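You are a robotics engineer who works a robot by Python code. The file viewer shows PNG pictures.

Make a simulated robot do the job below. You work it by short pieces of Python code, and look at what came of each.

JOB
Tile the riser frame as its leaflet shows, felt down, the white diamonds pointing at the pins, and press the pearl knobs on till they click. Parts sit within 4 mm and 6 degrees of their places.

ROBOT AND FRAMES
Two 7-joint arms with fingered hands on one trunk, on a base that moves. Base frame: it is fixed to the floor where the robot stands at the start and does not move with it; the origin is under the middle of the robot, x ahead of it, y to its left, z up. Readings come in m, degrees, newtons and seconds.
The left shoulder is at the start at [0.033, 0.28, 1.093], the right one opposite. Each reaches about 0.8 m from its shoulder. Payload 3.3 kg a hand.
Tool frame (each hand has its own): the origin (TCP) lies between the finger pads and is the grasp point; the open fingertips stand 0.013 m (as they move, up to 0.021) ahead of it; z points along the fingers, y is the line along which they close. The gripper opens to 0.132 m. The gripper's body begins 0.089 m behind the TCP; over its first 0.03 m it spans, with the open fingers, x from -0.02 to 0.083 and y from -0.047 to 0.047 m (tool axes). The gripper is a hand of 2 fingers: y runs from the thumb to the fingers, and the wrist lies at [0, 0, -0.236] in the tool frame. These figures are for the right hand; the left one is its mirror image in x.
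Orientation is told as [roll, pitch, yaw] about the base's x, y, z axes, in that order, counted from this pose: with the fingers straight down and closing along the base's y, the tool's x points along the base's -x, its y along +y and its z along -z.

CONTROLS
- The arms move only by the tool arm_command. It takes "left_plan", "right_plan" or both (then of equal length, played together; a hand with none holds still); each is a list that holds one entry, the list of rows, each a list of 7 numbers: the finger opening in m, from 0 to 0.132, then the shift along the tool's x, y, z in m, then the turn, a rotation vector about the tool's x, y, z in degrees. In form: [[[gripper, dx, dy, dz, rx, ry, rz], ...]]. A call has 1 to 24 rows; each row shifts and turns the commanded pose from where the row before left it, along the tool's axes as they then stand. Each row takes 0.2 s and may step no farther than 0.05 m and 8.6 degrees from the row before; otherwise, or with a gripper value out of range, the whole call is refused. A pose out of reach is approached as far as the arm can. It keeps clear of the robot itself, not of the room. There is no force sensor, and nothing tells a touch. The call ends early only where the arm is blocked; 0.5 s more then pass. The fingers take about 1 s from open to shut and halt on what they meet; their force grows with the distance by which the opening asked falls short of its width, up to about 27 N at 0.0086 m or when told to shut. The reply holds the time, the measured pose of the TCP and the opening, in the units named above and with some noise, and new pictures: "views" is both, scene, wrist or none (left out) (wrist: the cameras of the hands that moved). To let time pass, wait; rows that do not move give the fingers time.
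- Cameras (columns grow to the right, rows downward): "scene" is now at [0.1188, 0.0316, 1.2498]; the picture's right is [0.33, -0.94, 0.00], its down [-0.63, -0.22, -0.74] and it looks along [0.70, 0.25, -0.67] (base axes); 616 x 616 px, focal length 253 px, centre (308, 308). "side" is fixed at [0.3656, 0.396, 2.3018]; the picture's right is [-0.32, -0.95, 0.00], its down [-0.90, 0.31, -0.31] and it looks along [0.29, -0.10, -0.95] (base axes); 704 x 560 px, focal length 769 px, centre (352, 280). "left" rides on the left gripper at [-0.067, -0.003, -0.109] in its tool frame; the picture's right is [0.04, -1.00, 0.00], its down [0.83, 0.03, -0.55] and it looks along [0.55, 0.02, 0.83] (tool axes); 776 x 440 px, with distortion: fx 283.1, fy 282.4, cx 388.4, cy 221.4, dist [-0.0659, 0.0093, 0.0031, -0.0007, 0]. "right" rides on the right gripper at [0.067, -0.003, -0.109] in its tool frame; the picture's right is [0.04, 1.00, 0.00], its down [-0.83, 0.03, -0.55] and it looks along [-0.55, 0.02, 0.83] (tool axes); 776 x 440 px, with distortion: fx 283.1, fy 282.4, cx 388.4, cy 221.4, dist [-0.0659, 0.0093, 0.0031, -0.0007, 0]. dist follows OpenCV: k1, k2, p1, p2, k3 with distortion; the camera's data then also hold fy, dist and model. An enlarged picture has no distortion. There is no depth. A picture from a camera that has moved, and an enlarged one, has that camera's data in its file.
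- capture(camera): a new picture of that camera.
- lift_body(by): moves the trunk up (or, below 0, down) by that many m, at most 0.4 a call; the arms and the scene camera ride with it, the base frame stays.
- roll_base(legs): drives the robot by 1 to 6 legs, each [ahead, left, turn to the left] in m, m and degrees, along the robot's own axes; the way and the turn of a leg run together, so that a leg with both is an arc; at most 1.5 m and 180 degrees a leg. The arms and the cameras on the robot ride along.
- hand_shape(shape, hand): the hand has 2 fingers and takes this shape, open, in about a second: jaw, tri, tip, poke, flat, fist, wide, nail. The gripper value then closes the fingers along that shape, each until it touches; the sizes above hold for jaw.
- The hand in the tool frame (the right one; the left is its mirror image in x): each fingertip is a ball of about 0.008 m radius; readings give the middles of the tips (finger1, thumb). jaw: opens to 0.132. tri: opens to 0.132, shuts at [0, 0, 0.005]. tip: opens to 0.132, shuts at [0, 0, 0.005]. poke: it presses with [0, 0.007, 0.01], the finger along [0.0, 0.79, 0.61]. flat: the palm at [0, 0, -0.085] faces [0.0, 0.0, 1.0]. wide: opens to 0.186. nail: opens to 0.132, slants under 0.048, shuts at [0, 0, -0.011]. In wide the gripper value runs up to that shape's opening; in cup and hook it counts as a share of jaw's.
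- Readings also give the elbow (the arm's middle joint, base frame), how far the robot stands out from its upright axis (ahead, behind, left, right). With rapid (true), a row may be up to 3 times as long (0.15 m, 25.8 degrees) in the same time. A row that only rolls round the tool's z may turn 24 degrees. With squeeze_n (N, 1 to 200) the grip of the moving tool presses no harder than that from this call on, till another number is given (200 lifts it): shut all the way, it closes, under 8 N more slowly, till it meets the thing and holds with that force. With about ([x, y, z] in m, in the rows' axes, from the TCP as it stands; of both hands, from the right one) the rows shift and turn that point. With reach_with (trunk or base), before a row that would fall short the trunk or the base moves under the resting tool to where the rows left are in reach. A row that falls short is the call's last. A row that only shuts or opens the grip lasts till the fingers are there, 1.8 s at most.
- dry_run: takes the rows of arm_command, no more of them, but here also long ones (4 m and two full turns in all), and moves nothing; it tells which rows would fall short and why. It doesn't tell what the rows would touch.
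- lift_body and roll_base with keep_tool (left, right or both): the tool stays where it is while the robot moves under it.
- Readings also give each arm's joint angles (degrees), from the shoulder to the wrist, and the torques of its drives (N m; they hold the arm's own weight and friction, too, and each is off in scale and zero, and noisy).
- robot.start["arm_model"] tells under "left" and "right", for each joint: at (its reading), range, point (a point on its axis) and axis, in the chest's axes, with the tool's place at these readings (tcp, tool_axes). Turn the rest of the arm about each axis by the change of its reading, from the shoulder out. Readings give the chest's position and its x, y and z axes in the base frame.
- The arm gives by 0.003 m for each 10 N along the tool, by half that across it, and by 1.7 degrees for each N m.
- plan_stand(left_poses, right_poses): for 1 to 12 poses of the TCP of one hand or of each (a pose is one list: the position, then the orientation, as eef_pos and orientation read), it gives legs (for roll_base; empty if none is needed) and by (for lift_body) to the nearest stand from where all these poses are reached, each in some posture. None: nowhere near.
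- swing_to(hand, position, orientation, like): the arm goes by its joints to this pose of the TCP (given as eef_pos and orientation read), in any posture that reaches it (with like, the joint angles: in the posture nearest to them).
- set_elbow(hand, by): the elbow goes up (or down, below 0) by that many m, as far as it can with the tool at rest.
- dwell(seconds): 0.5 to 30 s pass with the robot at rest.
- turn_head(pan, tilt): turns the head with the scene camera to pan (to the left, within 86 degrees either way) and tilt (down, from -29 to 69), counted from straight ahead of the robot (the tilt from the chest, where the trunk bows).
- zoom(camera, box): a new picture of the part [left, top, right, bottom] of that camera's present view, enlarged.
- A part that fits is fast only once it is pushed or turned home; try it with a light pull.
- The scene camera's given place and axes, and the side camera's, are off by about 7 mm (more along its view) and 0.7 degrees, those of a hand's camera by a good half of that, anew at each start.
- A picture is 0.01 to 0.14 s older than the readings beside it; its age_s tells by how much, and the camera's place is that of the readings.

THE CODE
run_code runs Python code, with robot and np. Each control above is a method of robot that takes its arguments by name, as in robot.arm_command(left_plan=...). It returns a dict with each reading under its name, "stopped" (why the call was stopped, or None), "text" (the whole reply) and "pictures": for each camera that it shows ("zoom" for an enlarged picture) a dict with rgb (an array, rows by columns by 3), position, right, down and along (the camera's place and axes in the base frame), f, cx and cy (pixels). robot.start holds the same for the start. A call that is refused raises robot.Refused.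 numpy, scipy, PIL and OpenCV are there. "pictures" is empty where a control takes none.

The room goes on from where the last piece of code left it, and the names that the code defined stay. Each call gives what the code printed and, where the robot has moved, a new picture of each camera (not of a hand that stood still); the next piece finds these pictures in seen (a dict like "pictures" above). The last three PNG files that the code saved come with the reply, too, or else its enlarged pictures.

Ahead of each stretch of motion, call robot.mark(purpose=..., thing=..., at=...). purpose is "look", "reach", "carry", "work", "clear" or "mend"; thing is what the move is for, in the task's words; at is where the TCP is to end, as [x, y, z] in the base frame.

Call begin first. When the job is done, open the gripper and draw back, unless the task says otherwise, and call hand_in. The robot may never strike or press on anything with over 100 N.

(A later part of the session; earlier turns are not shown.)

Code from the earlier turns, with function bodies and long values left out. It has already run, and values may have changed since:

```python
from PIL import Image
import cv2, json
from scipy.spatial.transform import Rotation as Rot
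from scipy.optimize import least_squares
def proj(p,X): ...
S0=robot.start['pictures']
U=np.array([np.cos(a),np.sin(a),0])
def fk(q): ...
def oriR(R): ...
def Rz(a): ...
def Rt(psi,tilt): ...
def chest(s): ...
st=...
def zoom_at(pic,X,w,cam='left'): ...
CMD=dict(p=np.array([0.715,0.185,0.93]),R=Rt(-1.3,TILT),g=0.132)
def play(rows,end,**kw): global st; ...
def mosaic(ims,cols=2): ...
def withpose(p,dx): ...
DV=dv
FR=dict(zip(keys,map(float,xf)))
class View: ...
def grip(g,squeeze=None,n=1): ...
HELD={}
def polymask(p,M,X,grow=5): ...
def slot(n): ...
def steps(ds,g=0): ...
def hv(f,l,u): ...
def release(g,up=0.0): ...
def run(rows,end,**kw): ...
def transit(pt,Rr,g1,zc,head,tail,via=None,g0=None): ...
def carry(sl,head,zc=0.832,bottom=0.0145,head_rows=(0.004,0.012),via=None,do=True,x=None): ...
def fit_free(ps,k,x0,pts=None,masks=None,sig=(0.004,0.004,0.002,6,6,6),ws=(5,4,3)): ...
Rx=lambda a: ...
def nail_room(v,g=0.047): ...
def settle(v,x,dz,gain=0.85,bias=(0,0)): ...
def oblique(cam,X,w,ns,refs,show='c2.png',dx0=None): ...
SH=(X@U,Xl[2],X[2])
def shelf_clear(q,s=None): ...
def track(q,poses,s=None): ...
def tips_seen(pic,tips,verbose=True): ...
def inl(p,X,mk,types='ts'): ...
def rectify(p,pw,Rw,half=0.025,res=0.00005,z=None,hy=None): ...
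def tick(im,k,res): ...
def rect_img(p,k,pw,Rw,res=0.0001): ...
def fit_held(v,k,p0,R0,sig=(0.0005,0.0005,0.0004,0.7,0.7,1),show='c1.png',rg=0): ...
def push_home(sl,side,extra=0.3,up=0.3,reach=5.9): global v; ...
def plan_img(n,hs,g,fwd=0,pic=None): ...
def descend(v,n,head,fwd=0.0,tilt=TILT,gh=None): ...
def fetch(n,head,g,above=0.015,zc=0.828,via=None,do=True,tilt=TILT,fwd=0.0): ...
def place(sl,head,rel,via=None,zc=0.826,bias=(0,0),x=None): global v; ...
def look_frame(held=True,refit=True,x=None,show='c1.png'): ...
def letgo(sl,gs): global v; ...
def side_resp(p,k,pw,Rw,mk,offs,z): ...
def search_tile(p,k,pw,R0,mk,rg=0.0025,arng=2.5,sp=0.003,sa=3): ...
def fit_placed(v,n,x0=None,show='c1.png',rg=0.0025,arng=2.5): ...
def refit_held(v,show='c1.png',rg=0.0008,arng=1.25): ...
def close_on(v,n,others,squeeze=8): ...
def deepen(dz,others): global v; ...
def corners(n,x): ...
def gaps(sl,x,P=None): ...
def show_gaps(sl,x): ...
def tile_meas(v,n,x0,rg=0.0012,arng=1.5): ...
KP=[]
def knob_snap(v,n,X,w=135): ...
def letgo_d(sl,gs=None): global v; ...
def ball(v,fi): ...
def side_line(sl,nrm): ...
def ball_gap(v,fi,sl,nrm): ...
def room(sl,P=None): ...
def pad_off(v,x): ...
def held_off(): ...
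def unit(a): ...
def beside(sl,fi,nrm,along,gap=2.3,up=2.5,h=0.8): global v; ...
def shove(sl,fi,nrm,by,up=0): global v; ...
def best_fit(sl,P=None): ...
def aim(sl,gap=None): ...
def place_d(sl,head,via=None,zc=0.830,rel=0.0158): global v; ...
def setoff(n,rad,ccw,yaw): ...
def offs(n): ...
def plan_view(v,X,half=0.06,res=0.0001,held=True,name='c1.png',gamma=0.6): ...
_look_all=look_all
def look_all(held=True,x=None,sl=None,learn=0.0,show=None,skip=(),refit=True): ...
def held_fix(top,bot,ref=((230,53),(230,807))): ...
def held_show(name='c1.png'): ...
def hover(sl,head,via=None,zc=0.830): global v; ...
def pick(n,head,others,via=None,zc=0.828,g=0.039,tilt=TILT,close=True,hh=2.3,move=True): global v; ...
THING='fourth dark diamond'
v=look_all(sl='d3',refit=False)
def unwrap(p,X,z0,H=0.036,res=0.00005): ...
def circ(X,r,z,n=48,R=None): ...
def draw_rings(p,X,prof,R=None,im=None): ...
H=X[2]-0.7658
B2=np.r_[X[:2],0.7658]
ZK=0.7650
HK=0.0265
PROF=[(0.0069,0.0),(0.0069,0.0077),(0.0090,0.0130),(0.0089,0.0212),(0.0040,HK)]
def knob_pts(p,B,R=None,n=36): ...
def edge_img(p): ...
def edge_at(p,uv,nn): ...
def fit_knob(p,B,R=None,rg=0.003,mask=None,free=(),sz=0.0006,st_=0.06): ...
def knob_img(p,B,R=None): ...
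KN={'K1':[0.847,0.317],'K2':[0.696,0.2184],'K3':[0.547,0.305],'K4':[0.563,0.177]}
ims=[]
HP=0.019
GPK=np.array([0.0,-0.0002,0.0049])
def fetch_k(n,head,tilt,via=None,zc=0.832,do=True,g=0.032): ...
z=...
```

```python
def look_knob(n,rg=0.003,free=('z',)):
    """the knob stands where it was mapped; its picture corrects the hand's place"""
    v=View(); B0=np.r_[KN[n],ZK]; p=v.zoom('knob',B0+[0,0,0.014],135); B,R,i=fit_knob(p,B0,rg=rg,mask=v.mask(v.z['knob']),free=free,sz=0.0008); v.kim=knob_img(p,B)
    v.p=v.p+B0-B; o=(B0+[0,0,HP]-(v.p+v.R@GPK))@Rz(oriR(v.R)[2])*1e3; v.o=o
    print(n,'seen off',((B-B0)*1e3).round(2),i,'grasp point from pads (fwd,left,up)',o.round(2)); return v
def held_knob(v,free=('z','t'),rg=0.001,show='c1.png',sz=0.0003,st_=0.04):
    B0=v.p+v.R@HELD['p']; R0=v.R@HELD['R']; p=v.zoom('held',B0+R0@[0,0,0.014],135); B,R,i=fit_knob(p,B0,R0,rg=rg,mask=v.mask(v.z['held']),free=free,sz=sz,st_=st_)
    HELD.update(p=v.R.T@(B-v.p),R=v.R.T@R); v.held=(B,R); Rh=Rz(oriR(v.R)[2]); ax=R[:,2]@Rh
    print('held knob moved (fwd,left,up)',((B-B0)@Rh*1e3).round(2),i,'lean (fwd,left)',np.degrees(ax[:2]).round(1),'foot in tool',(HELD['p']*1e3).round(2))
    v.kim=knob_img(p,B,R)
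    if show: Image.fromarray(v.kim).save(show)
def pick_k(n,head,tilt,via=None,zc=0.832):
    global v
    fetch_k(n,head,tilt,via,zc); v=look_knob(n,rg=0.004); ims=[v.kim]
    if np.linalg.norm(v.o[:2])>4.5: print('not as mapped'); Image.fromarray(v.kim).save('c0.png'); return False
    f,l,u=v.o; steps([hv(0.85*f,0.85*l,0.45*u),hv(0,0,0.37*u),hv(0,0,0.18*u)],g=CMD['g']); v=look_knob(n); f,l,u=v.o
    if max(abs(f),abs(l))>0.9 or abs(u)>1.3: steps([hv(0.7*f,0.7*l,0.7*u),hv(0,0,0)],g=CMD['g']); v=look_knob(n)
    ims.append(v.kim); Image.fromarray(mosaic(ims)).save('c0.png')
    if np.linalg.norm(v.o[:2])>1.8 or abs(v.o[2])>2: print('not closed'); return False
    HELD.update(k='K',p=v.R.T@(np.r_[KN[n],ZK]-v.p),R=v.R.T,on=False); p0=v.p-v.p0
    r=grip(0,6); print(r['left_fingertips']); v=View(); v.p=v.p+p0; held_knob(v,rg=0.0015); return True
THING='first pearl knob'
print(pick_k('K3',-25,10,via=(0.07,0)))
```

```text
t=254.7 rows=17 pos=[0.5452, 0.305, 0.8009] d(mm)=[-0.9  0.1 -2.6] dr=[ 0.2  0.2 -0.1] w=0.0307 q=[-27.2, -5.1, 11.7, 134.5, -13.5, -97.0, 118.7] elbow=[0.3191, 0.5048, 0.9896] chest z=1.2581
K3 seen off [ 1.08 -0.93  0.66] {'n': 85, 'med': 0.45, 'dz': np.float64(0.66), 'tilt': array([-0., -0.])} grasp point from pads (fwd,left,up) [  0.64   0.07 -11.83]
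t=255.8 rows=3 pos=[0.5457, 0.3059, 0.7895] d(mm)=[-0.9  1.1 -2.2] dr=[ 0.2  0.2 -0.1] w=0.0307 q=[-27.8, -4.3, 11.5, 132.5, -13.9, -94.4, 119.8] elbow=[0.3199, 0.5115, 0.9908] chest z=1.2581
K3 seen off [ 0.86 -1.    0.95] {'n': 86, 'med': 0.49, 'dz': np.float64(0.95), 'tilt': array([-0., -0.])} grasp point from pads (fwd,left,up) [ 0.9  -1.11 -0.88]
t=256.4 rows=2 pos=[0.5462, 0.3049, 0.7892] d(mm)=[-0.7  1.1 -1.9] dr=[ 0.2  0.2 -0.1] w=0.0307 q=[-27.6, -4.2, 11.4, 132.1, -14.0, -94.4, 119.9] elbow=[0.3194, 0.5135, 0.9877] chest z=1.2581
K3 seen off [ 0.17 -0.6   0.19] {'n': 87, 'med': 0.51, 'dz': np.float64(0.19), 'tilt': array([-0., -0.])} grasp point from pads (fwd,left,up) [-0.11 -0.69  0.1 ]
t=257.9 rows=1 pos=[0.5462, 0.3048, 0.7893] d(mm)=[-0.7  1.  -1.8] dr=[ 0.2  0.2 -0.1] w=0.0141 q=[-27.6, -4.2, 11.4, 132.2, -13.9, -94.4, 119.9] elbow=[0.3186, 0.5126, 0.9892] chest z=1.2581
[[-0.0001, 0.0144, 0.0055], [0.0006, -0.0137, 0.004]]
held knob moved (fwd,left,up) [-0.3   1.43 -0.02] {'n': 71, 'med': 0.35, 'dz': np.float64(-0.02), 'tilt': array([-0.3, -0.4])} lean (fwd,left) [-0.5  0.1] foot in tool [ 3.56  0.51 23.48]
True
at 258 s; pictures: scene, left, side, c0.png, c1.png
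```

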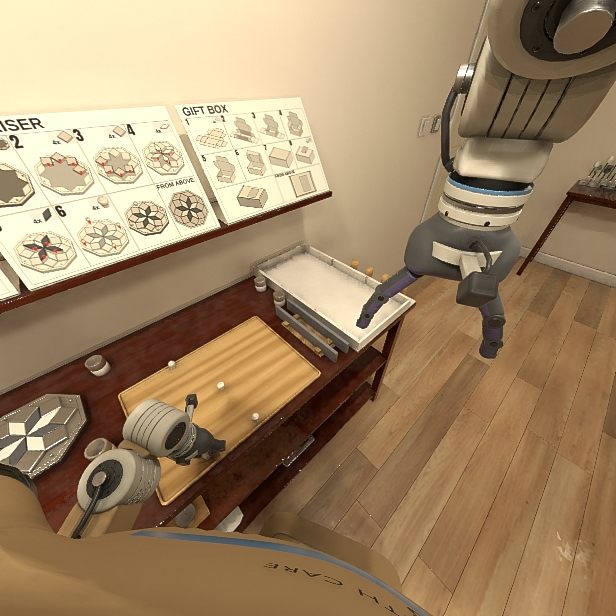

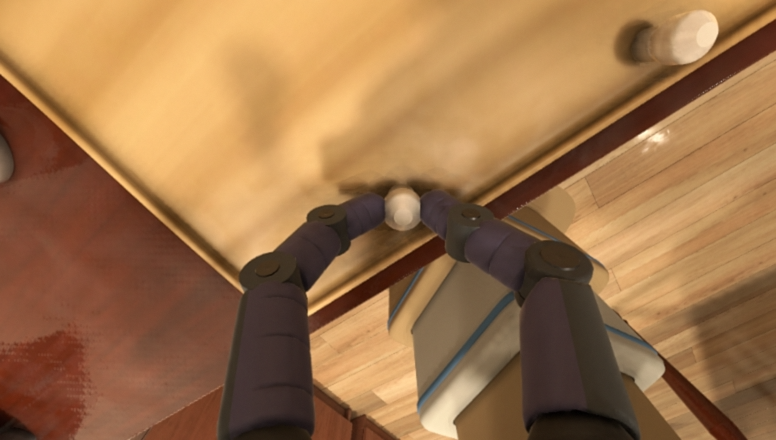

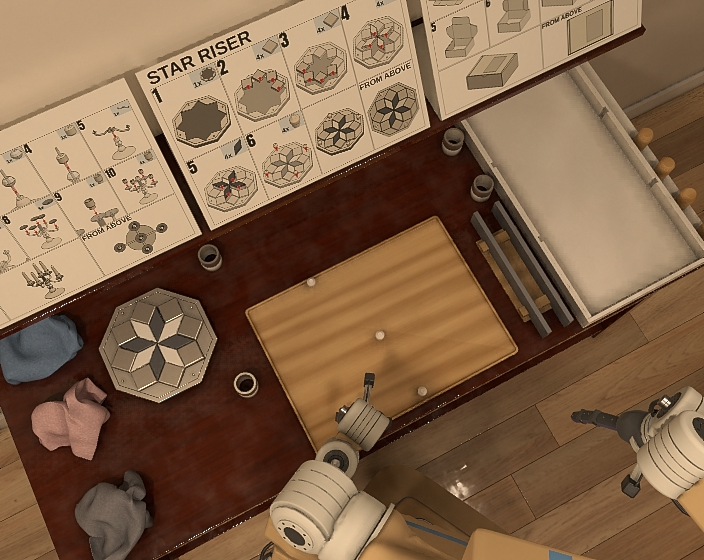

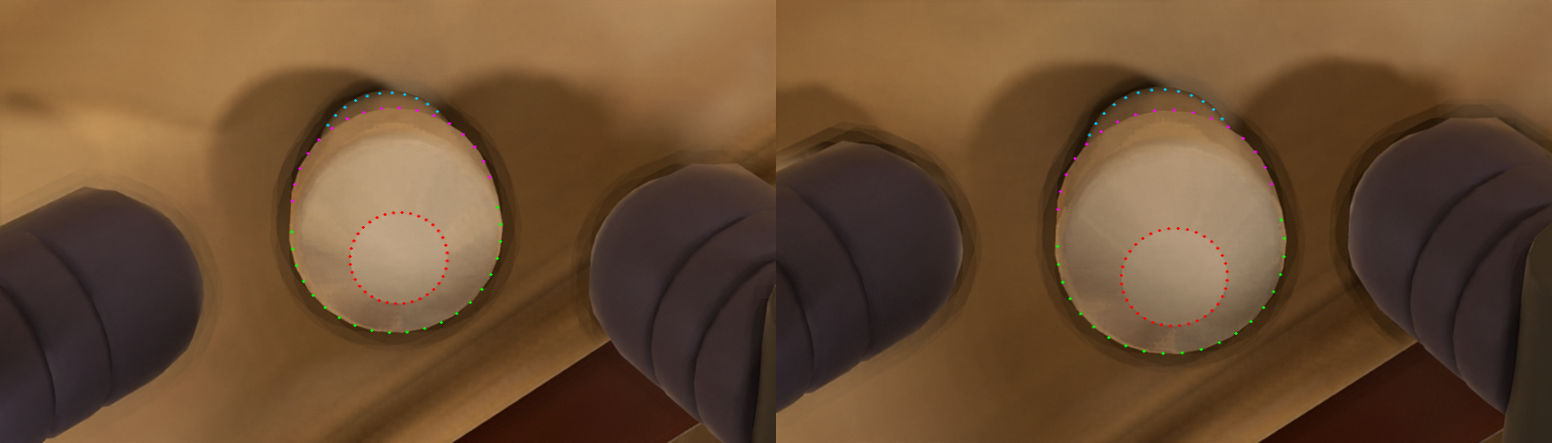

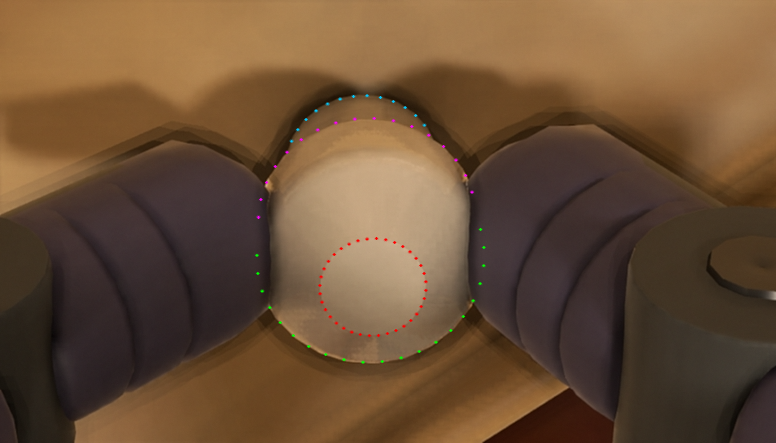

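```python
GPK=np.array([0.0,0.0004,0.0049])
z=robot.zoom(camera='scene',box=[0,380,105,485])['pictures']['zoom']; Image.fromarray((255*(z['rgb']/255.)**0.75).astype(np.uint8)).resize((1232,1232),Image.BICUBIC).save('c0.png')
z=robot.zoom(camera='side',box=[80,283,237,408])['pictures']['zoom']; Image.fromarray((255*(z['rgb']/255.)**0.75).astype(np.uint8)).resize((1408,1120),Image.BICUBIC).save('c1.png')
```

```text
at 258 s; pictures: c0.png, c1.png
```

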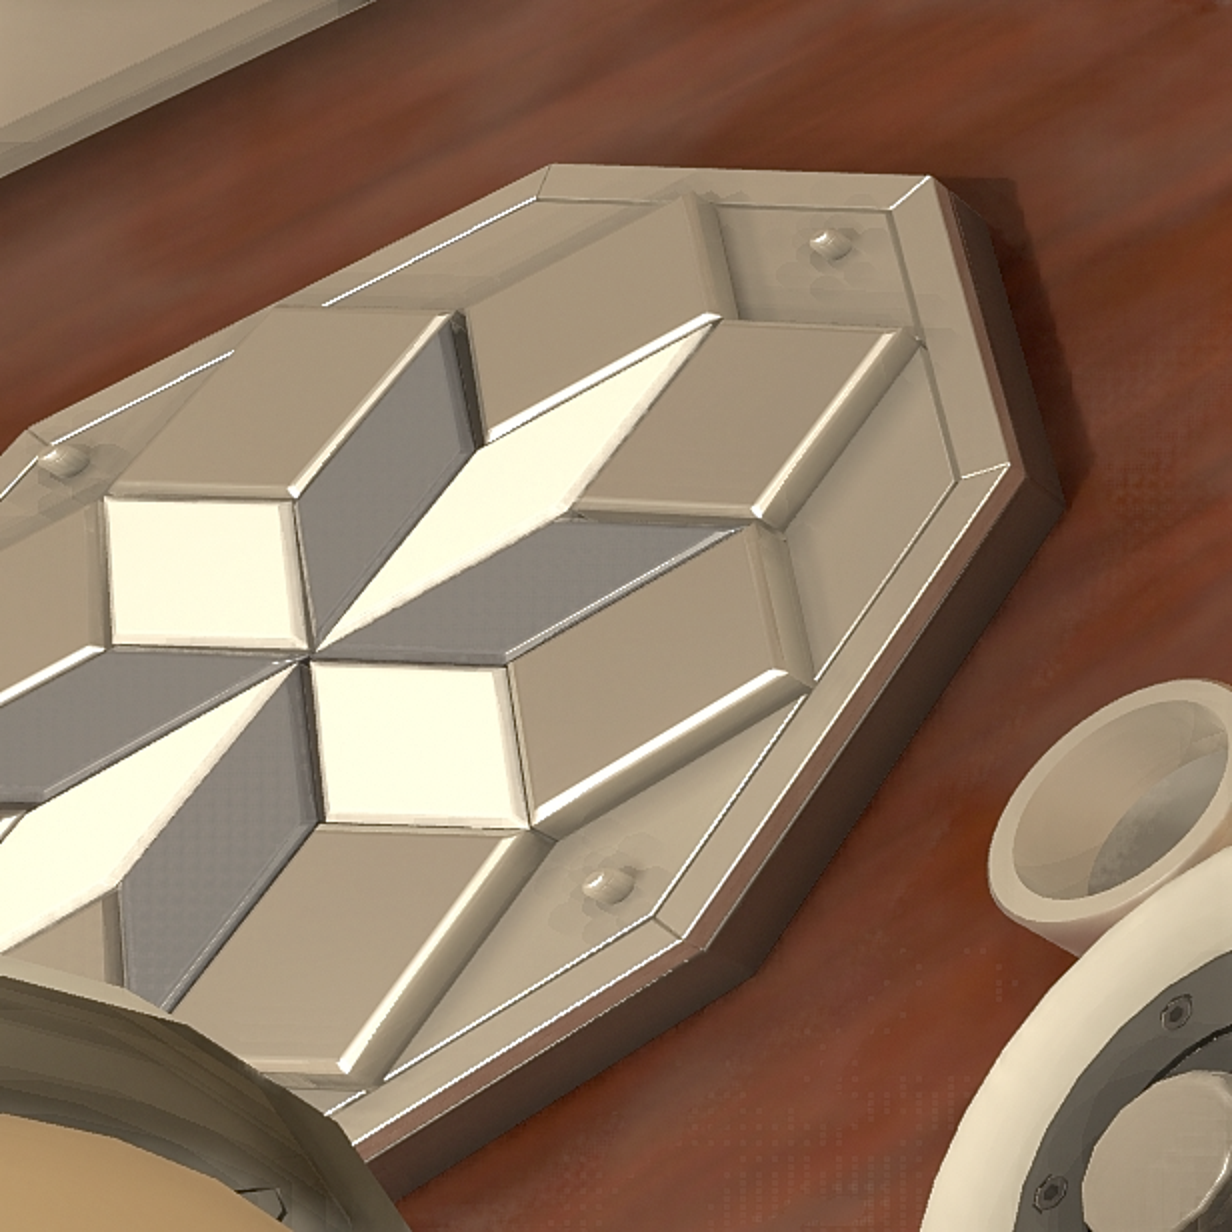

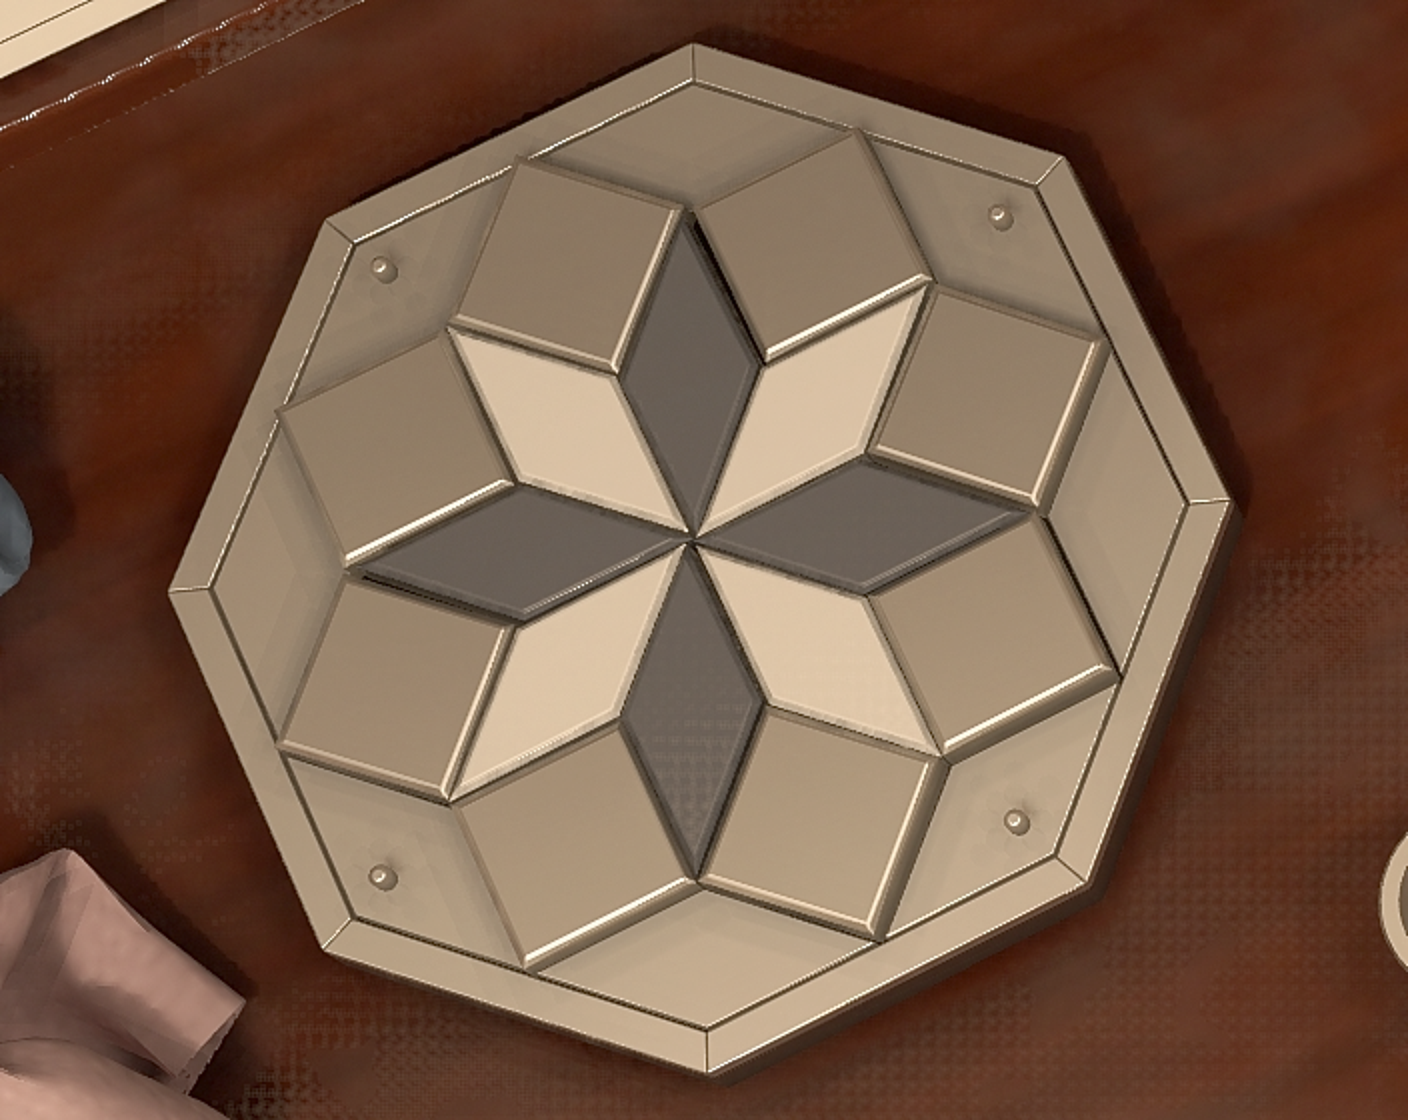

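```python
_mask=View.mask
KPL={}
def mask2(s,pic,knob=True):
    M=_mask(s,pic); c=s.cam(pic)
    if getattr(s,'nok',False): return M
    L=[(s.p+s.R@HELD['p'],s.R@HELD['R'])] if HELD.get('kon') else []
    for B,R in L+[(B,np.eye(3)) for B in KPL.values()]: polymask(c,M,np.vstack([circ(B,r,z,16,R) for r,z in PROF]),4)
    return M
View.mask=mask2
ZP=FR['zr']; ZTIP=0.789
def pin(k): return np.r_[slot(k)[:2],ZP]
def look_pin(k,free=('z','t'),rg=0.001,show='c1.png',**kw):
    v=_look_all(False,None,None,0.0,None,()); v.nok=True; held_knob(v,free,rg,show,**kw); v.nok=False
    B,R=v.held; v.e=(B-pin(k))@Rz(oriR(v.R)[2])*1e3; print('foot from pin (fwd,left,over plate)',v.e.round(2),'tips',st['left_fingertips'])
    return v
def carry_k(k,head,tilt,zc,via=None,do=True,over=0.0115):
    R=Rt(head,tilt); pt=pin(k)+[0,0,over]-R@HELD['p']
    rows,end=transit(pt-np.array([-0.001,0.0005,-0.0007]),R,0,zc,(0.006,0.014),(-0.007,-0.004),via)
    if not do: return robot.dry_run(left_plan=[rows[:24]])['text'].split('\n')[0][:200],len(rows)
    robot.mark(purpose='carry',thing=THING,at=list(map(float,pt-[0,0,over]))); HELD['kon']=True
    r=run(rows,end); print('shelf',shelf_clear(np.array(st['left_joint angles'])))
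t=carry_k('k1',-38,10,0.858,do=False); print(t, [k for k in st.keys()])
if 'every row' in t[0]: carry_k('k1',-38,10,0.858); v=look_pin('k1')
```

```text
('left hand would fall short: row 4, 8, 9, 10, 11 (row 4: joint 4 at its end (1 is at the shoulder); short by 0.005 m and 0.0 degrees; another posture of the arm reaches the last pose; with reach_with t', 17) ['stopped', 'text', 't', 'left_eef_pos', 'left_orientation', 'left_width', 'left_shape', 'left_fingertips', 'left_joint angles', 'left_joint torques', 'left_elbow', 'right_eef_pos', 'right_orientation', 'right_width', 'right_shape', 'right_fingertips', 'right_joint angles', 'right_joint torques', 'right_elbow', "left joints allow a turn about the tool's z of", 'trunk travel left (down, up)', 'robot x, y, heading', 'stands out', 'chest position', 'chest axes', 'head pan, tilt', 'pictures']
at 258 s; pictures: scene, side
```

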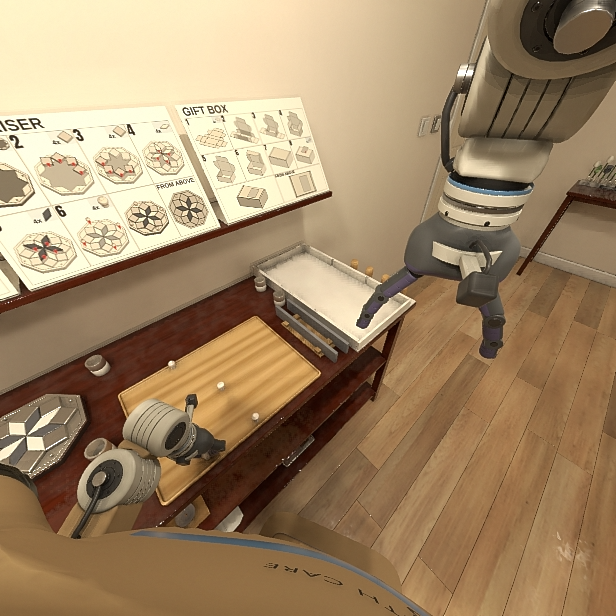

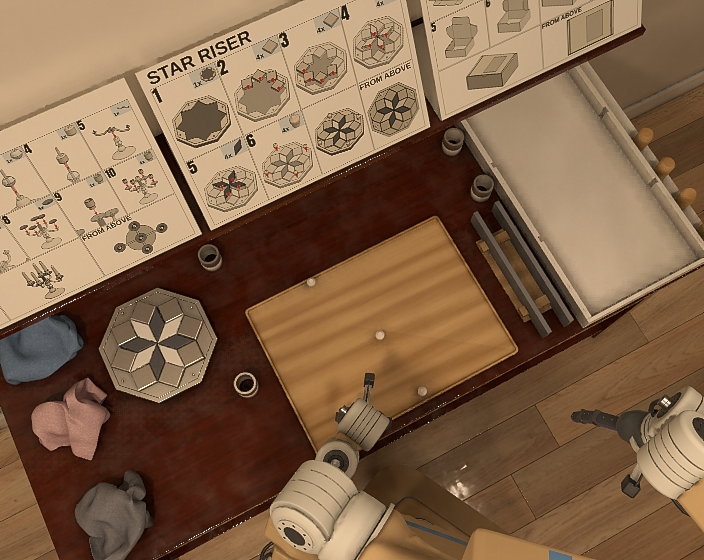

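```python
t=carry_k('k1',-38,10,0.833,via=(0.12,-0.02),do=False); print(t)
if 'every row' in t[0]: carry_k('k1',-38,10,0.833,via=(0.12,-0.02)); v=look_pin('k1'); print(st['left_joint torques'])
```

```text
('every row is in reach', 18)
t=262.0 rows=18 pos=[0.7685, 0.7347, 0.8169] d(mm)=[-0.4  1.7 -0.8] dr=[ 0.2  0.1 -0.3] w=0.0133 q=[1.6, 37.8, 104.1, 61.2, 3.8, -97.1, -0.2] elbow=[0.5592, 0.5511, 1.0426] chest z=1.2578
shelf [0.116 0.044]
frame: pose corr [-0.6  -0.26  0.22] [-0.01  0.    0.01]  actual-cmd [-0.67  0.9  -0.21] [ 0.17  0.13 -0.16] n 26 med 0.12
tiles: corr [ 0.06 -0.2  -0.22  0.11] {'s2': [0.2, -0.1, -0.1], 's3': [-0.0, 0.1, 0.6], 's4': [0.0, -0.3, 0.0], 'w1': [-0.1, 0.1, 0.2], 'd1': [-0.2, -0.0, -0.7]}
TCP over tiles 27.83
held knob moved (fwd,left,up) [ 0.09  0.   -0.21] {'n': 68, 'med': 0.38, 'dz': np.float64(-0.22), 'tilt': array([-0.8,  0.9])} lean (fwd,left) [-0.5  1.3] foot in tool [ 3.51  0.51 23.71]
foot from pin (fwd,left,over plate) [ 0.18  0.33 11.55] tips [[-0.0001, 0.0144, 0.0055], [0.0006, -0.0137, 0.004]]
[-1.13, 13.66, -1.01, 4.73, -0.07, 0.04, 0.03]
at 262 s; pictures: scene, left, side, c1.png
```

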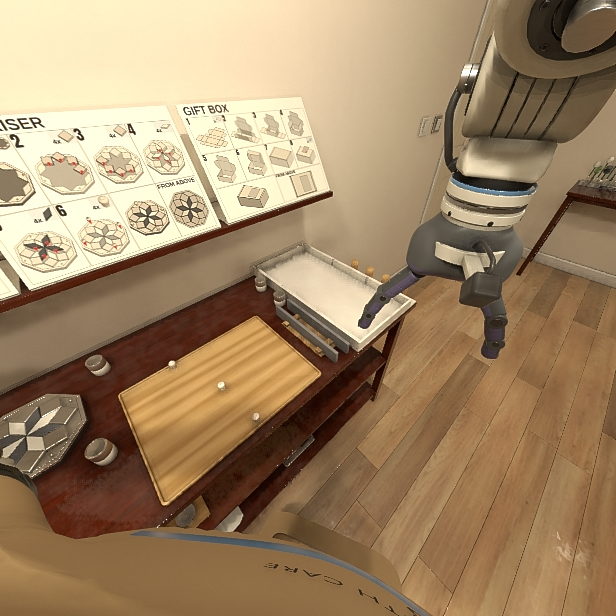

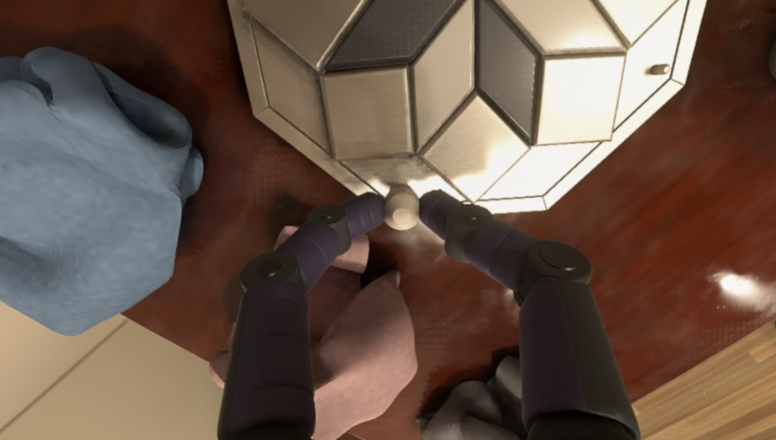

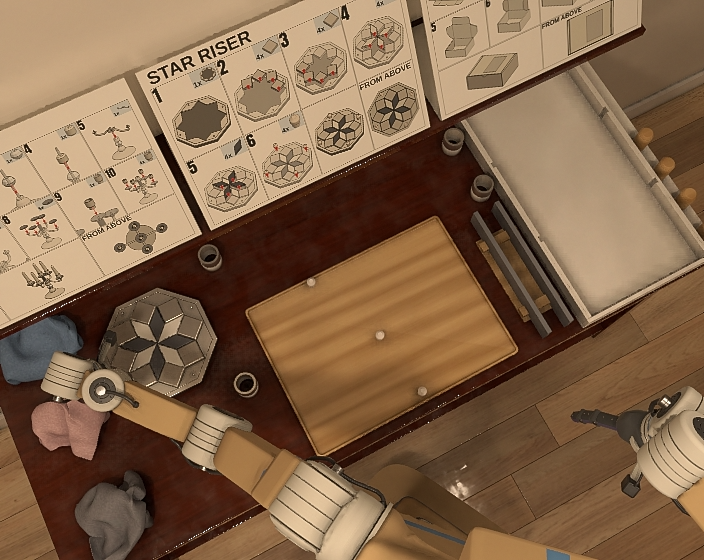

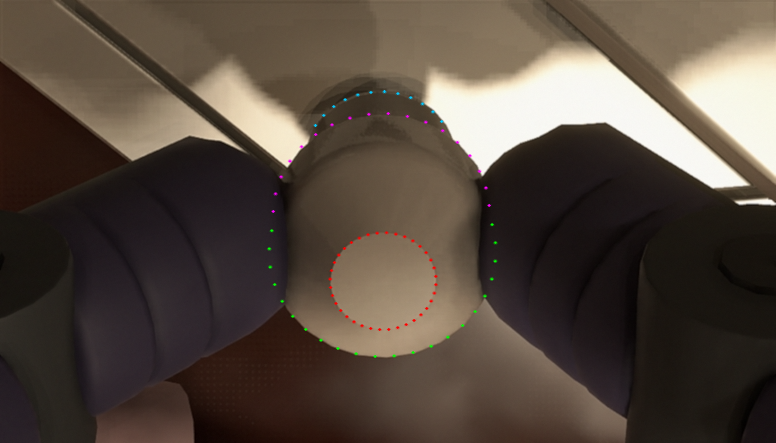

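```python
TAU0=np.array(st['left_joint torques'])
def force():
    q=np.array(st['left_joint angles']); Rc,pc=chest(st); x,R,P,A=fk(q); x=np.array(x).reshape(-1,3)[0]
    J=np.array([Rc@np.cross(A[0,j],x-P[0,j]) for j in range(7)]); dt=np.array(st['left_joint torques'])-TAU0; w=1/np.array([1,1,0.7,0.7,0.3,0.3,0.3])
    F=np.linalg.lstsq(J*w[:,None],dt*w,rcond=None)[0]; print('hand pushes (fwd,left,up) N',(F@Rz(oriR(CMD['R'])[2])).round(1),'dtau',dt.round(2))
e=v.e; robot.mark(purpose='work',thing=THING,at=list(map(float,CMD['p']-[0,0,0.0115])))
steps([hv(-0.7*e[0],-0.7*e[1],-2.5),hv(0,0,-2.5),hv(0,0,-2.5),hv(0,0,-1.5)]); v=look_pin('k1',sz=0.001); force()
```

```text
t=263.0 rows=4 pos=[0.7694, 0.7348, 0.8071] d(mm)=[ 0.8  1.9 -1.6] dr=[ 0.3  0.  -0.2] w=0.0138 q=[1.5, 37.7, 104.4, 59.2, 3.7, -95.1, -0.4] elbow=[0.5577, 0.5526, 1.042] chest z=1.2577
frame: pose corr [-1.32 -0.57  0.74] [-0.01  0.    0.02]  actual-cmd [-0.67  1.06 -0.75] [ 0.22  0.07 -0.13] n 32 med 0.09
tiles: corr [ 0.04 -0.15 -0.03  0.1 ] {'s2': [0.1, -0.0, -0.1], 's3': [0.1, 0.1, 0.2], 's4': [0.1, -0.1, -0.1], 'w1': [-0.2, 0.0, 0.2], 'd1': [-0.3, -0.1, -0.9]}
TCP over tiles 18.49
held knob moved (fwd,left,up) [ 0.08 -0.02 -0.1 ] {'n': 69, 'med': 0.3, 'dz': np.float64(-0.1), 'tilt': array([ 1. , -1.7])} lean (fwd,left) [-1.2 -0.6] foot in tool [ 3.46  0.5  23.82]
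foot from pin (fwd,left,over plate) [-0.    0.27  2.11] tips [[0.0, 0.0144, 0.0047], [-0.0003, -0.0142, 0.0057]]
hand pushes (fwd,left,up) N [ 0.3  0.3 -0.4] dtau [ 0.44 -0.78  0.    0.64  0.    0.09 -0.06]
at 263 s; pictures: scene, left, side, c1.png
```

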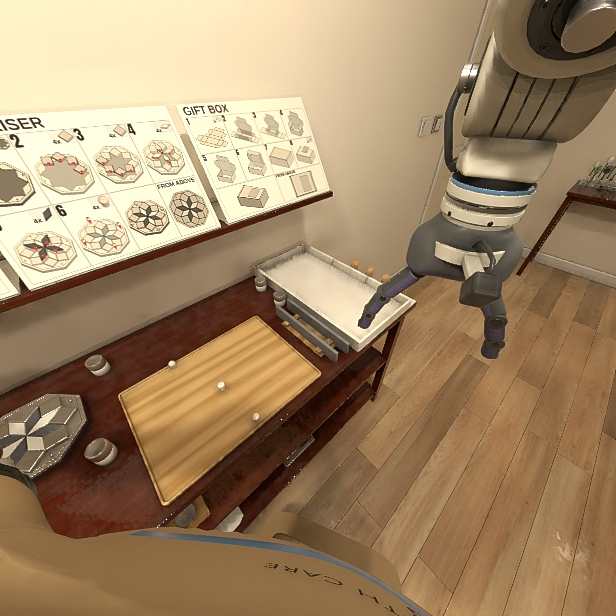

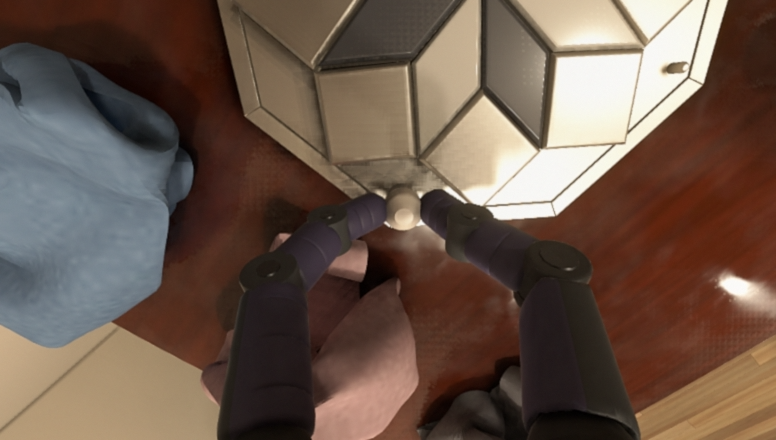

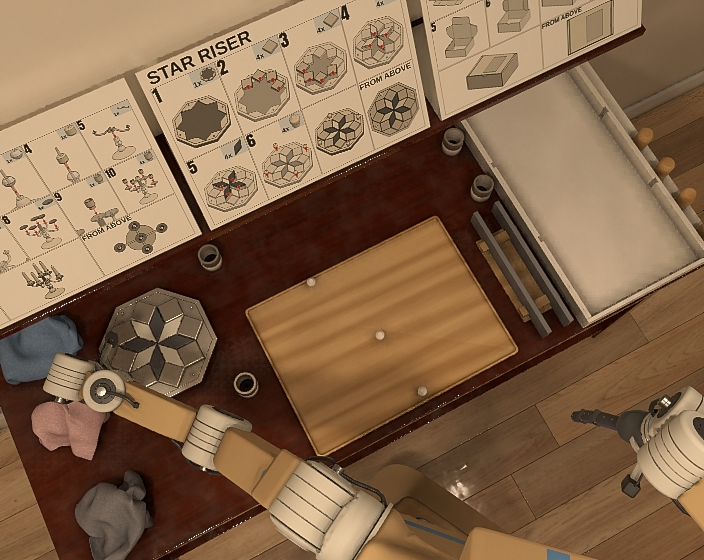

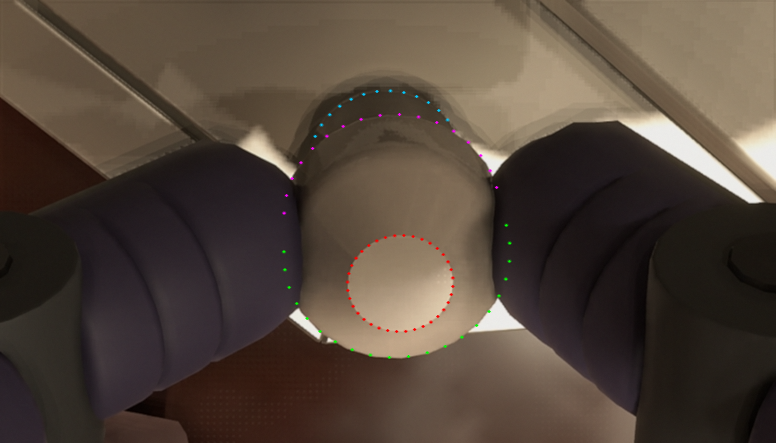

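```python
def vsteps(ds,g=0,squeeze=None):
    rows=[];p=CMD['p'].copy()
    for d in ds:
        d=np.array(d)*1e-3; rows.append([g,*map(float,CMD['R'].T@d),0,0,0]); p=p+d
    return play(rows,(p,CMD['R'],g),**({'squeeze_n':squeeze} if squeeze else {}))
vsteps([hv(0,0,-1),hv(0.1,0,-1.5),hv(0.2,0,-2),hv(0.2,0,-2)],squeeze=18); v=look_pin('k1',sz=0.0015,rg=0.0015); force()
```

```text
t=264.1 rows=4 pos=[0.7679, 0.7336, 0.8057] d(mm)=[-1.1  1.   3.5] dr=[ 0.1  0.1 -0.3] w=0.0131 q=[1.4, 38.2, 104.7, 57.6, 3.6, -94.0, -0.5] elbow=[0.5608, 0.5571, 1.0485] chest z=1.2577
frame: pose corr [ 0.04 -0.17 -0.37] [0.01 0.   0.09]  actual-cmd [-0.69  1.01  3.32] [ 0.15  0.04 -0.17] n 28 med 0.18
tiles: corr [ 0.08 -0.22 -0.12  0.09] {'s2': [0.2, -0.0, -0.1], 's3': [-0.1, 0.1, 0.8], 's4': [0.2, -0.0, 0.0], 'w1': [-0.1, 0.1, 0.2], 'd1': [-0.2, -0.1, -1.0]}
TCP over tiles 15.96
held knob moved (fwd,left,up) [-0.26 -0.38  0.96] {'n': 69, 'med': 0.28, 'dz': np.float64(0.97), 'tilt': array([-0.5,  1.2])} lean (fwd,left) [-0.6  0.6] foot in tool [ 3.55  0.11 22.82]
foot from pin (fwd,left,over plate) [ 0.35 -0.19  0.54] tips [[0.0, 0.0134, 0.0033], [0.0, -0.0141, 0.0042]]
hand pushes (fwd,left,up) N [ -3.7   4.8 -12.6] dtau [-1.91 -4.29  0.81 -2.11  0.23  1.13 -0.1 ]
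at 264 s; pictures: scene, side, c1.png
```

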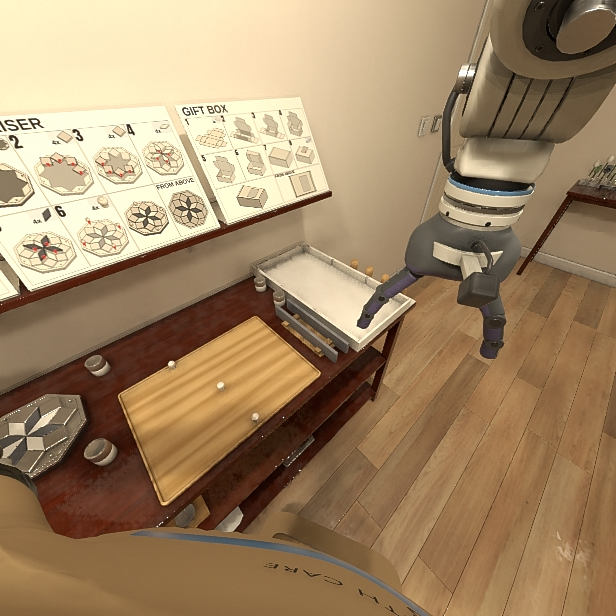

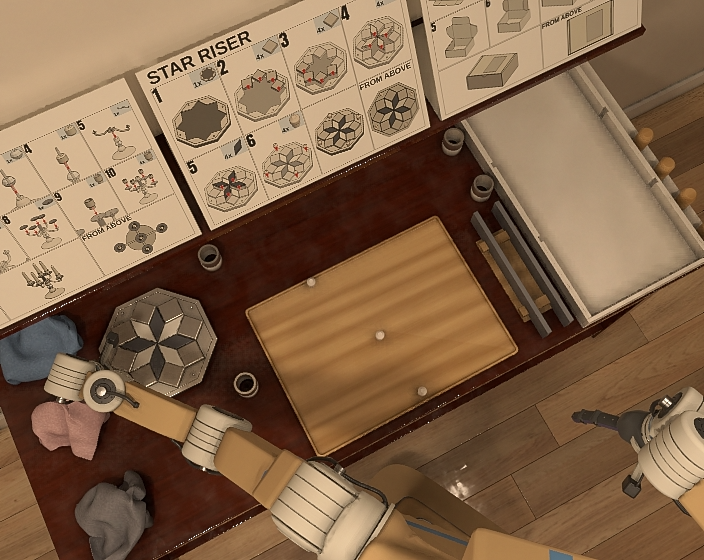

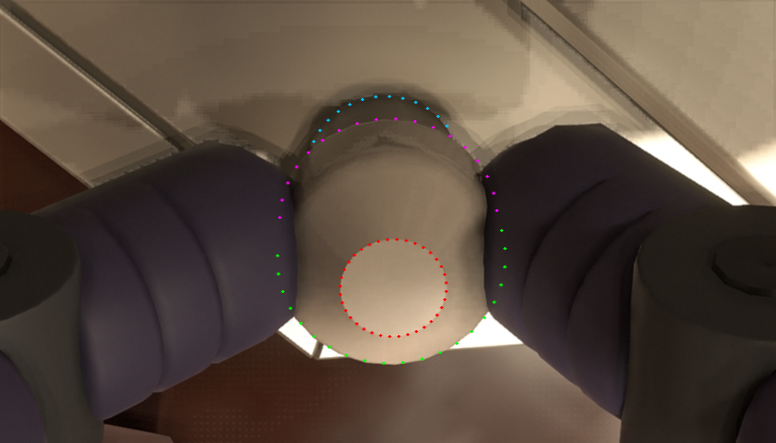

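```python
vsteps([hv(0.2,-0.1,-1.6),hv(0.2,-0.1,-1.4)],squeeze=22); v=look_pin('k1',sz=0.0015,rg=0.0015); force()
```

```text
t=264.6 rows=2 pos=[0.7679, 0.7335, 0.8053] d(mm)=[-1.3  1.3  6.1] dr=[ 0.1  0.  -0.3] w=0.014 q=[1.4, 38.2, 104.7, 57.3, 3.7, -93.8, -0.5] elbow=[0.5623, 0.5558, 1.0466] chest z=1.2577
frame: pose corr [ 0.03 -0.19 -0.28] [0.01 0.   0.09]  actual-cmd [-0.91  1.29  6.  ] [ 0.2  -0.   -0.16] n 28 med 0.16
tiles: corr [ 0.1  -0.15 -0.15  0.08] {'s2': [0.2, -0.0, -0.2], 's3': [-0.1, 0.1, 0.6], 's4': [0.2, -0.0, 0.0], 'w1': [-0.1, 0.0, 0.3], 'd1': [-0.1, -0.1, -0.8]}
TCP over tiles 15.62
held knob moved (fwd,left,up) [-0.    0.04  0.44] {'n': 61, 'med': 0.33, 'dz': np.float64(0.44), 'tilt': array([-0. , -0.1])} lean (fwd,left) [-0.7  0.5] foot in tool [ 3.48  0.15 22.39]
foot from pin (fwd,left,over plate) [ 0.38 -0.18  0.64] tips [[0.0, 0.0134, 0.0033], [0.0007, -0.0127, 0.0033]]
hand pushes (fwd,left,up) N [ -3.    3.6 -13.6] dtau [-1.26 -5.73  0.7  -2.25  0.22  0.87 -0.11]
at 265 s; pictures: scene, side, c1.png
```

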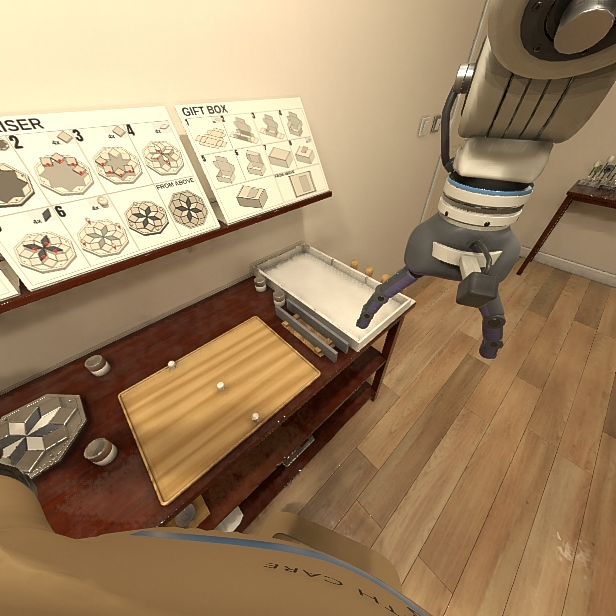

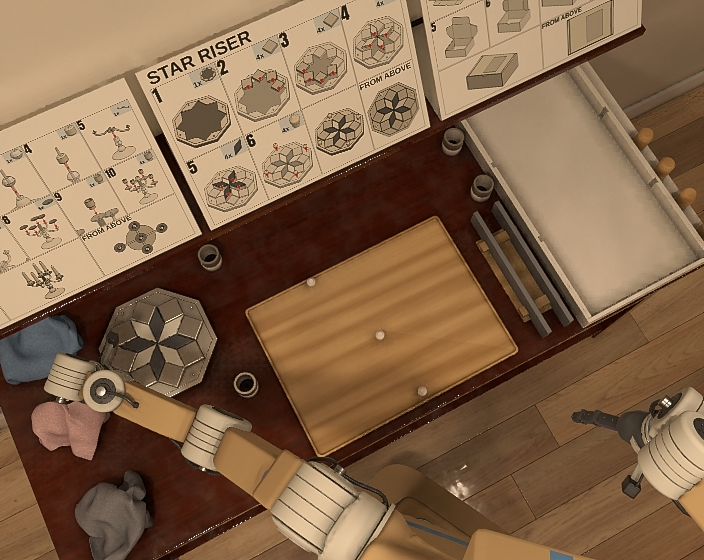

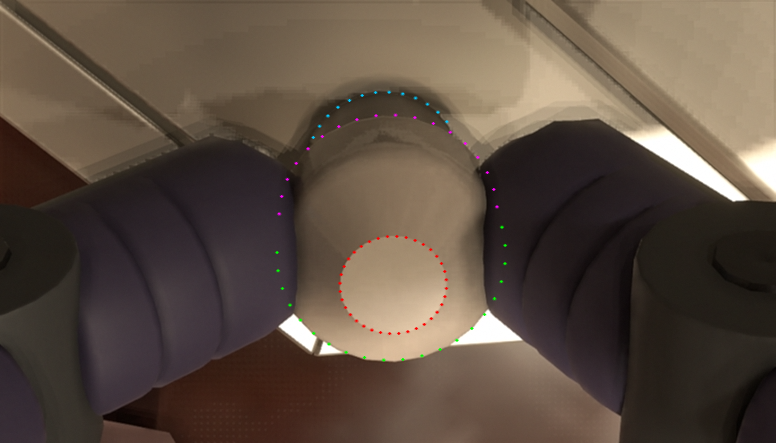

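```python
vsteps([hv(-0.5,0.1,4.3),hv(-0.3,0.1,3.2)])
vsteps([hv(0,0,0),hv(0,0,0.5),hv(0,0,1.5),hv(0,0,1.8)],squeeze=1); v=look_pin('k1',sz=0.004,rg=0.002); force()
```

```text
t=265.2 rows=2 pos=[0.7679, 0.7336, 0.8061] d(mm)=[-0.8  0.7 -0.6] dr=[ 0.1  0.1 -0.1] w=0.0133 q=[1.5, 38.0, 104.6, 58.3, 3.7, -94.6, -0.5] elbow=[0.5589, 0.5543, 1.0451] chest z=1.2578
t=266.4 rows=4 pos=[0.7675, 0.7344, 0.8088] d(mm)=[-1.2  1.5 -1.7] dr=[ 0.2  0.1 -0.1] w=0.0125 q=[1.5, 37.8, 104.5, 59.5, 3.8, -95.4, -0.5] elbow=[0.5578, 0.5512, 1.0446] chest z=1.2586
frame: pose corr [ 0.37 -0.08 -0.08] [ 0.01 -0.    0.05]  actual-cmd [-0.7   1.63 -1.37] [ 0.18  0.12 -0.09] n 30 med 0.12
tiles: corr [ 0.1  -0.15 -0.12  0.07] {'s2': [0.2, -0.0, -0.2], 's3': [-0.1, 0.1, 0.4], 's4': [0.2, -0.0, -0.1], 'w1': [-0.1, 0.1, 0.2], 'd1': [-0.2, -0.1, -0.9]}
TCP over tiles 19.58
held knob moved (fwd,left,up) [ 0.99 -0.35 -3.77] {'n': 73, 'med': 0.38, 'dz': np.float64(-3.77), 'tilt': array([ 0.4, -0.4])} lean (fwd,left) [-0.8 -0. ] foot in tool [ 3.14 -0.2  26.27]
foot from pin (fwd,left,over plate) [0.5  0.05 0.83] tips [[0.0001, 0.0154, 0.005], [0.0007, -0.0148, 0.0059]]
hand pushes (fwd,left,up) N [-1.8  0.6  2.5] dtau [-0.76  0.78  0.18  1.3  -0.01  0.15 -0.06]
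at 266 s; pictures: scene, left, side, c1.png
```

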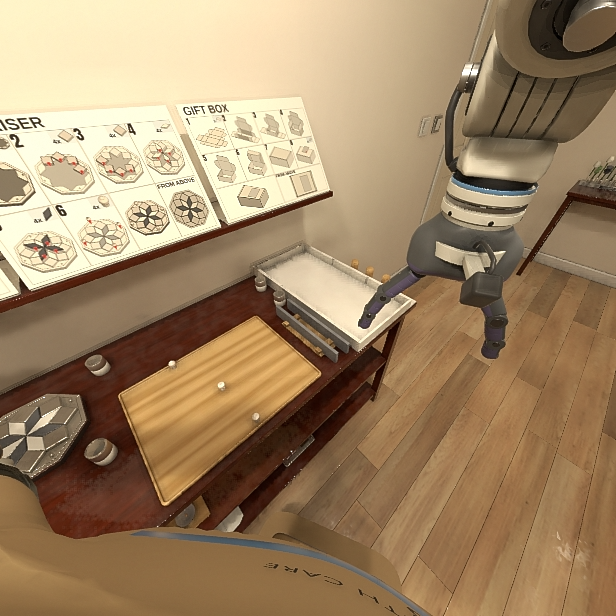

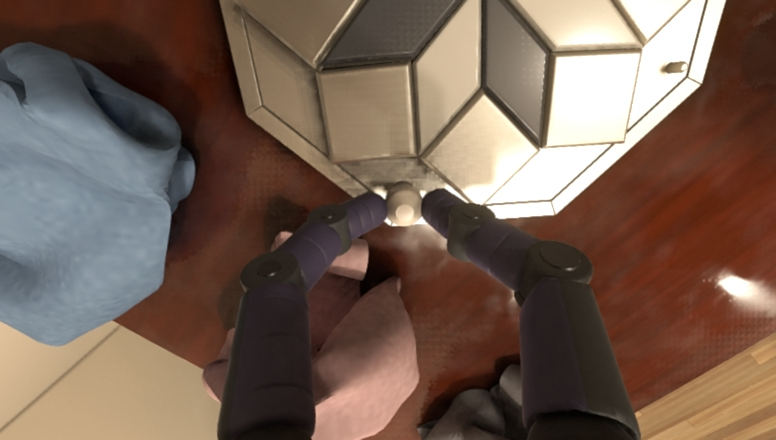

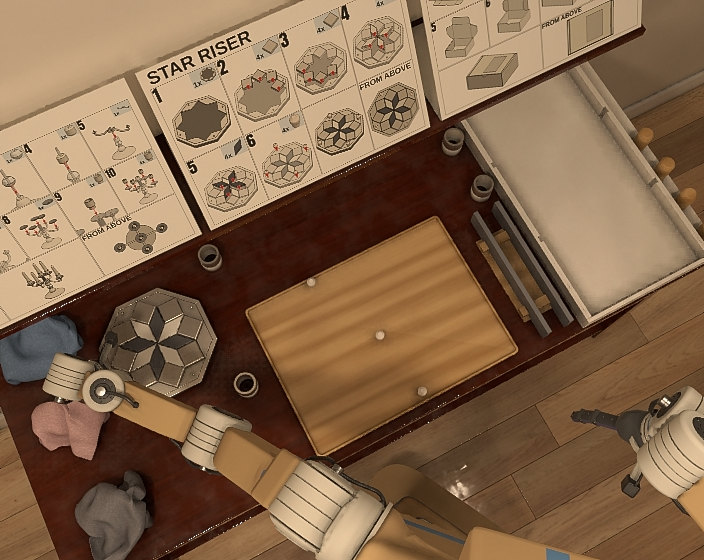

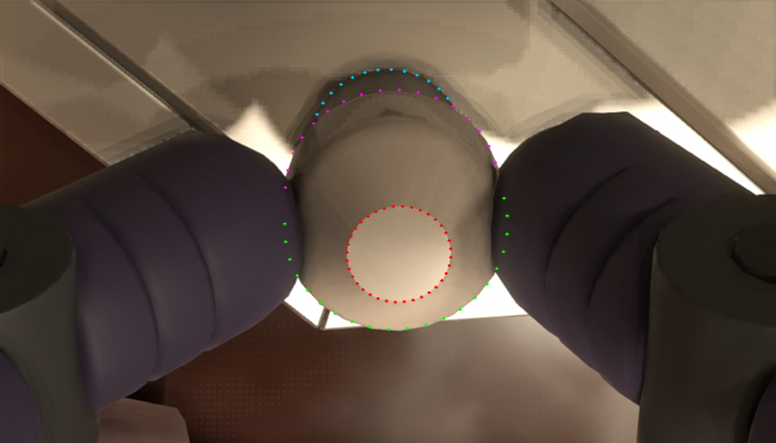

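```python
def release_k(k):
    KPL[k]=pin(k); HELD['kon']=False; robot.mark(purpose='clear',thing=THING,at=list(map(float,CMD['p']+[0,0,0.02])))
    vsteps([[0,0,0.3]],g=0.032,squeeze=6)
release_k('k1')
THING='second pearl knob'
t=fetch_k('K1',12,33,zc=0.836,do=False); print(t)
if 'every row' in t[0]: print(pick_k('K1',12,33,zc=0.836))
```

```text
t=267.5 rows=1 pos=[0.7687, 0.7341, 0.8105] d(mm)=[-0.   1.2 -0.3] dr=[ 0.2  0.1 -0.1] w=0.0315 q=[1.5, 37.8, 104.4, 59.5, 3.8, -95.4, -0.5] elbow=[0.557, 0.5543, 1.046] chest z=1.2587
('every row is in reach', 17)
t=271.1 rows=16 pos=[0.8455, 0.3165, 0.8011] d(mm)=[-0.9  1.  -1.7] dr=[-0.2  0.1 -0.2] w=0.032 q=[8.3, 16.3, 5.6, 87.4, 49.7, -73.3, 98.8] elbow=[0.5089, 0.4267, 0.983] chest z=1.2584
K1 seen off [-0.73 -0.13  1.91] {'n': 72, 'med': 0.75, 'dz': np.float64(1.91), 'tilt': array([-0.,  0.])} grasp point from pads (fwd,left,up) [ -0.37  -1.26 -10.68]
t=272.2 rows=3 pos=[0.8456, 0.3153, 0.789] d(mm)=[-0.7  0.9 -3.1] dr=[-0.1  0.1 -0.3] w=0.032 q=[8.6, 14.3, 7.7, 85.3, 47.1, -70.5, 99.3] elbow=[0.5009, 0.4233, 0.9833] chest z=1.2584
K1 seen off [-0.74 -0.61  1.49] {'n': 71, 'med': 0.66, 'dz': np.float64(1.49), 'tilt': array([0., 0.])} grasp point from pads (fwd,left,up) [-0.34 -0.29  0.55]
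t=274.1 rows=1 pos=[0.8445, 0.3161, 0.7911] d(mm)=[-1.8  1.7 -1. ] dr=[-0.2  0.1 -0.2] w=0.0137 q=[8.4, 14.5, 7.4, 85.8, 47.7, -70.7, 99.2] elbow=[0.4976, 0.4228, 0.9826] chest z=1.2584
[[0.0002, 0.0133, 0.0051], [0.001, -0.0157, 0.0043]]
held knob moved (fwd,left,up) [-0.79 -0.53 -0.16] {'n': 59, 'med': 0.61, 'dz': np.float64(-0.16), 'tilt': array([0.9, 1. ])} lean (fwd,left) [ 0.7 -1.1] foot in tool [11.04 -0.4  19.92]
True
at 274 s; pictures: scene, left, side, c0.png, c1.png
```

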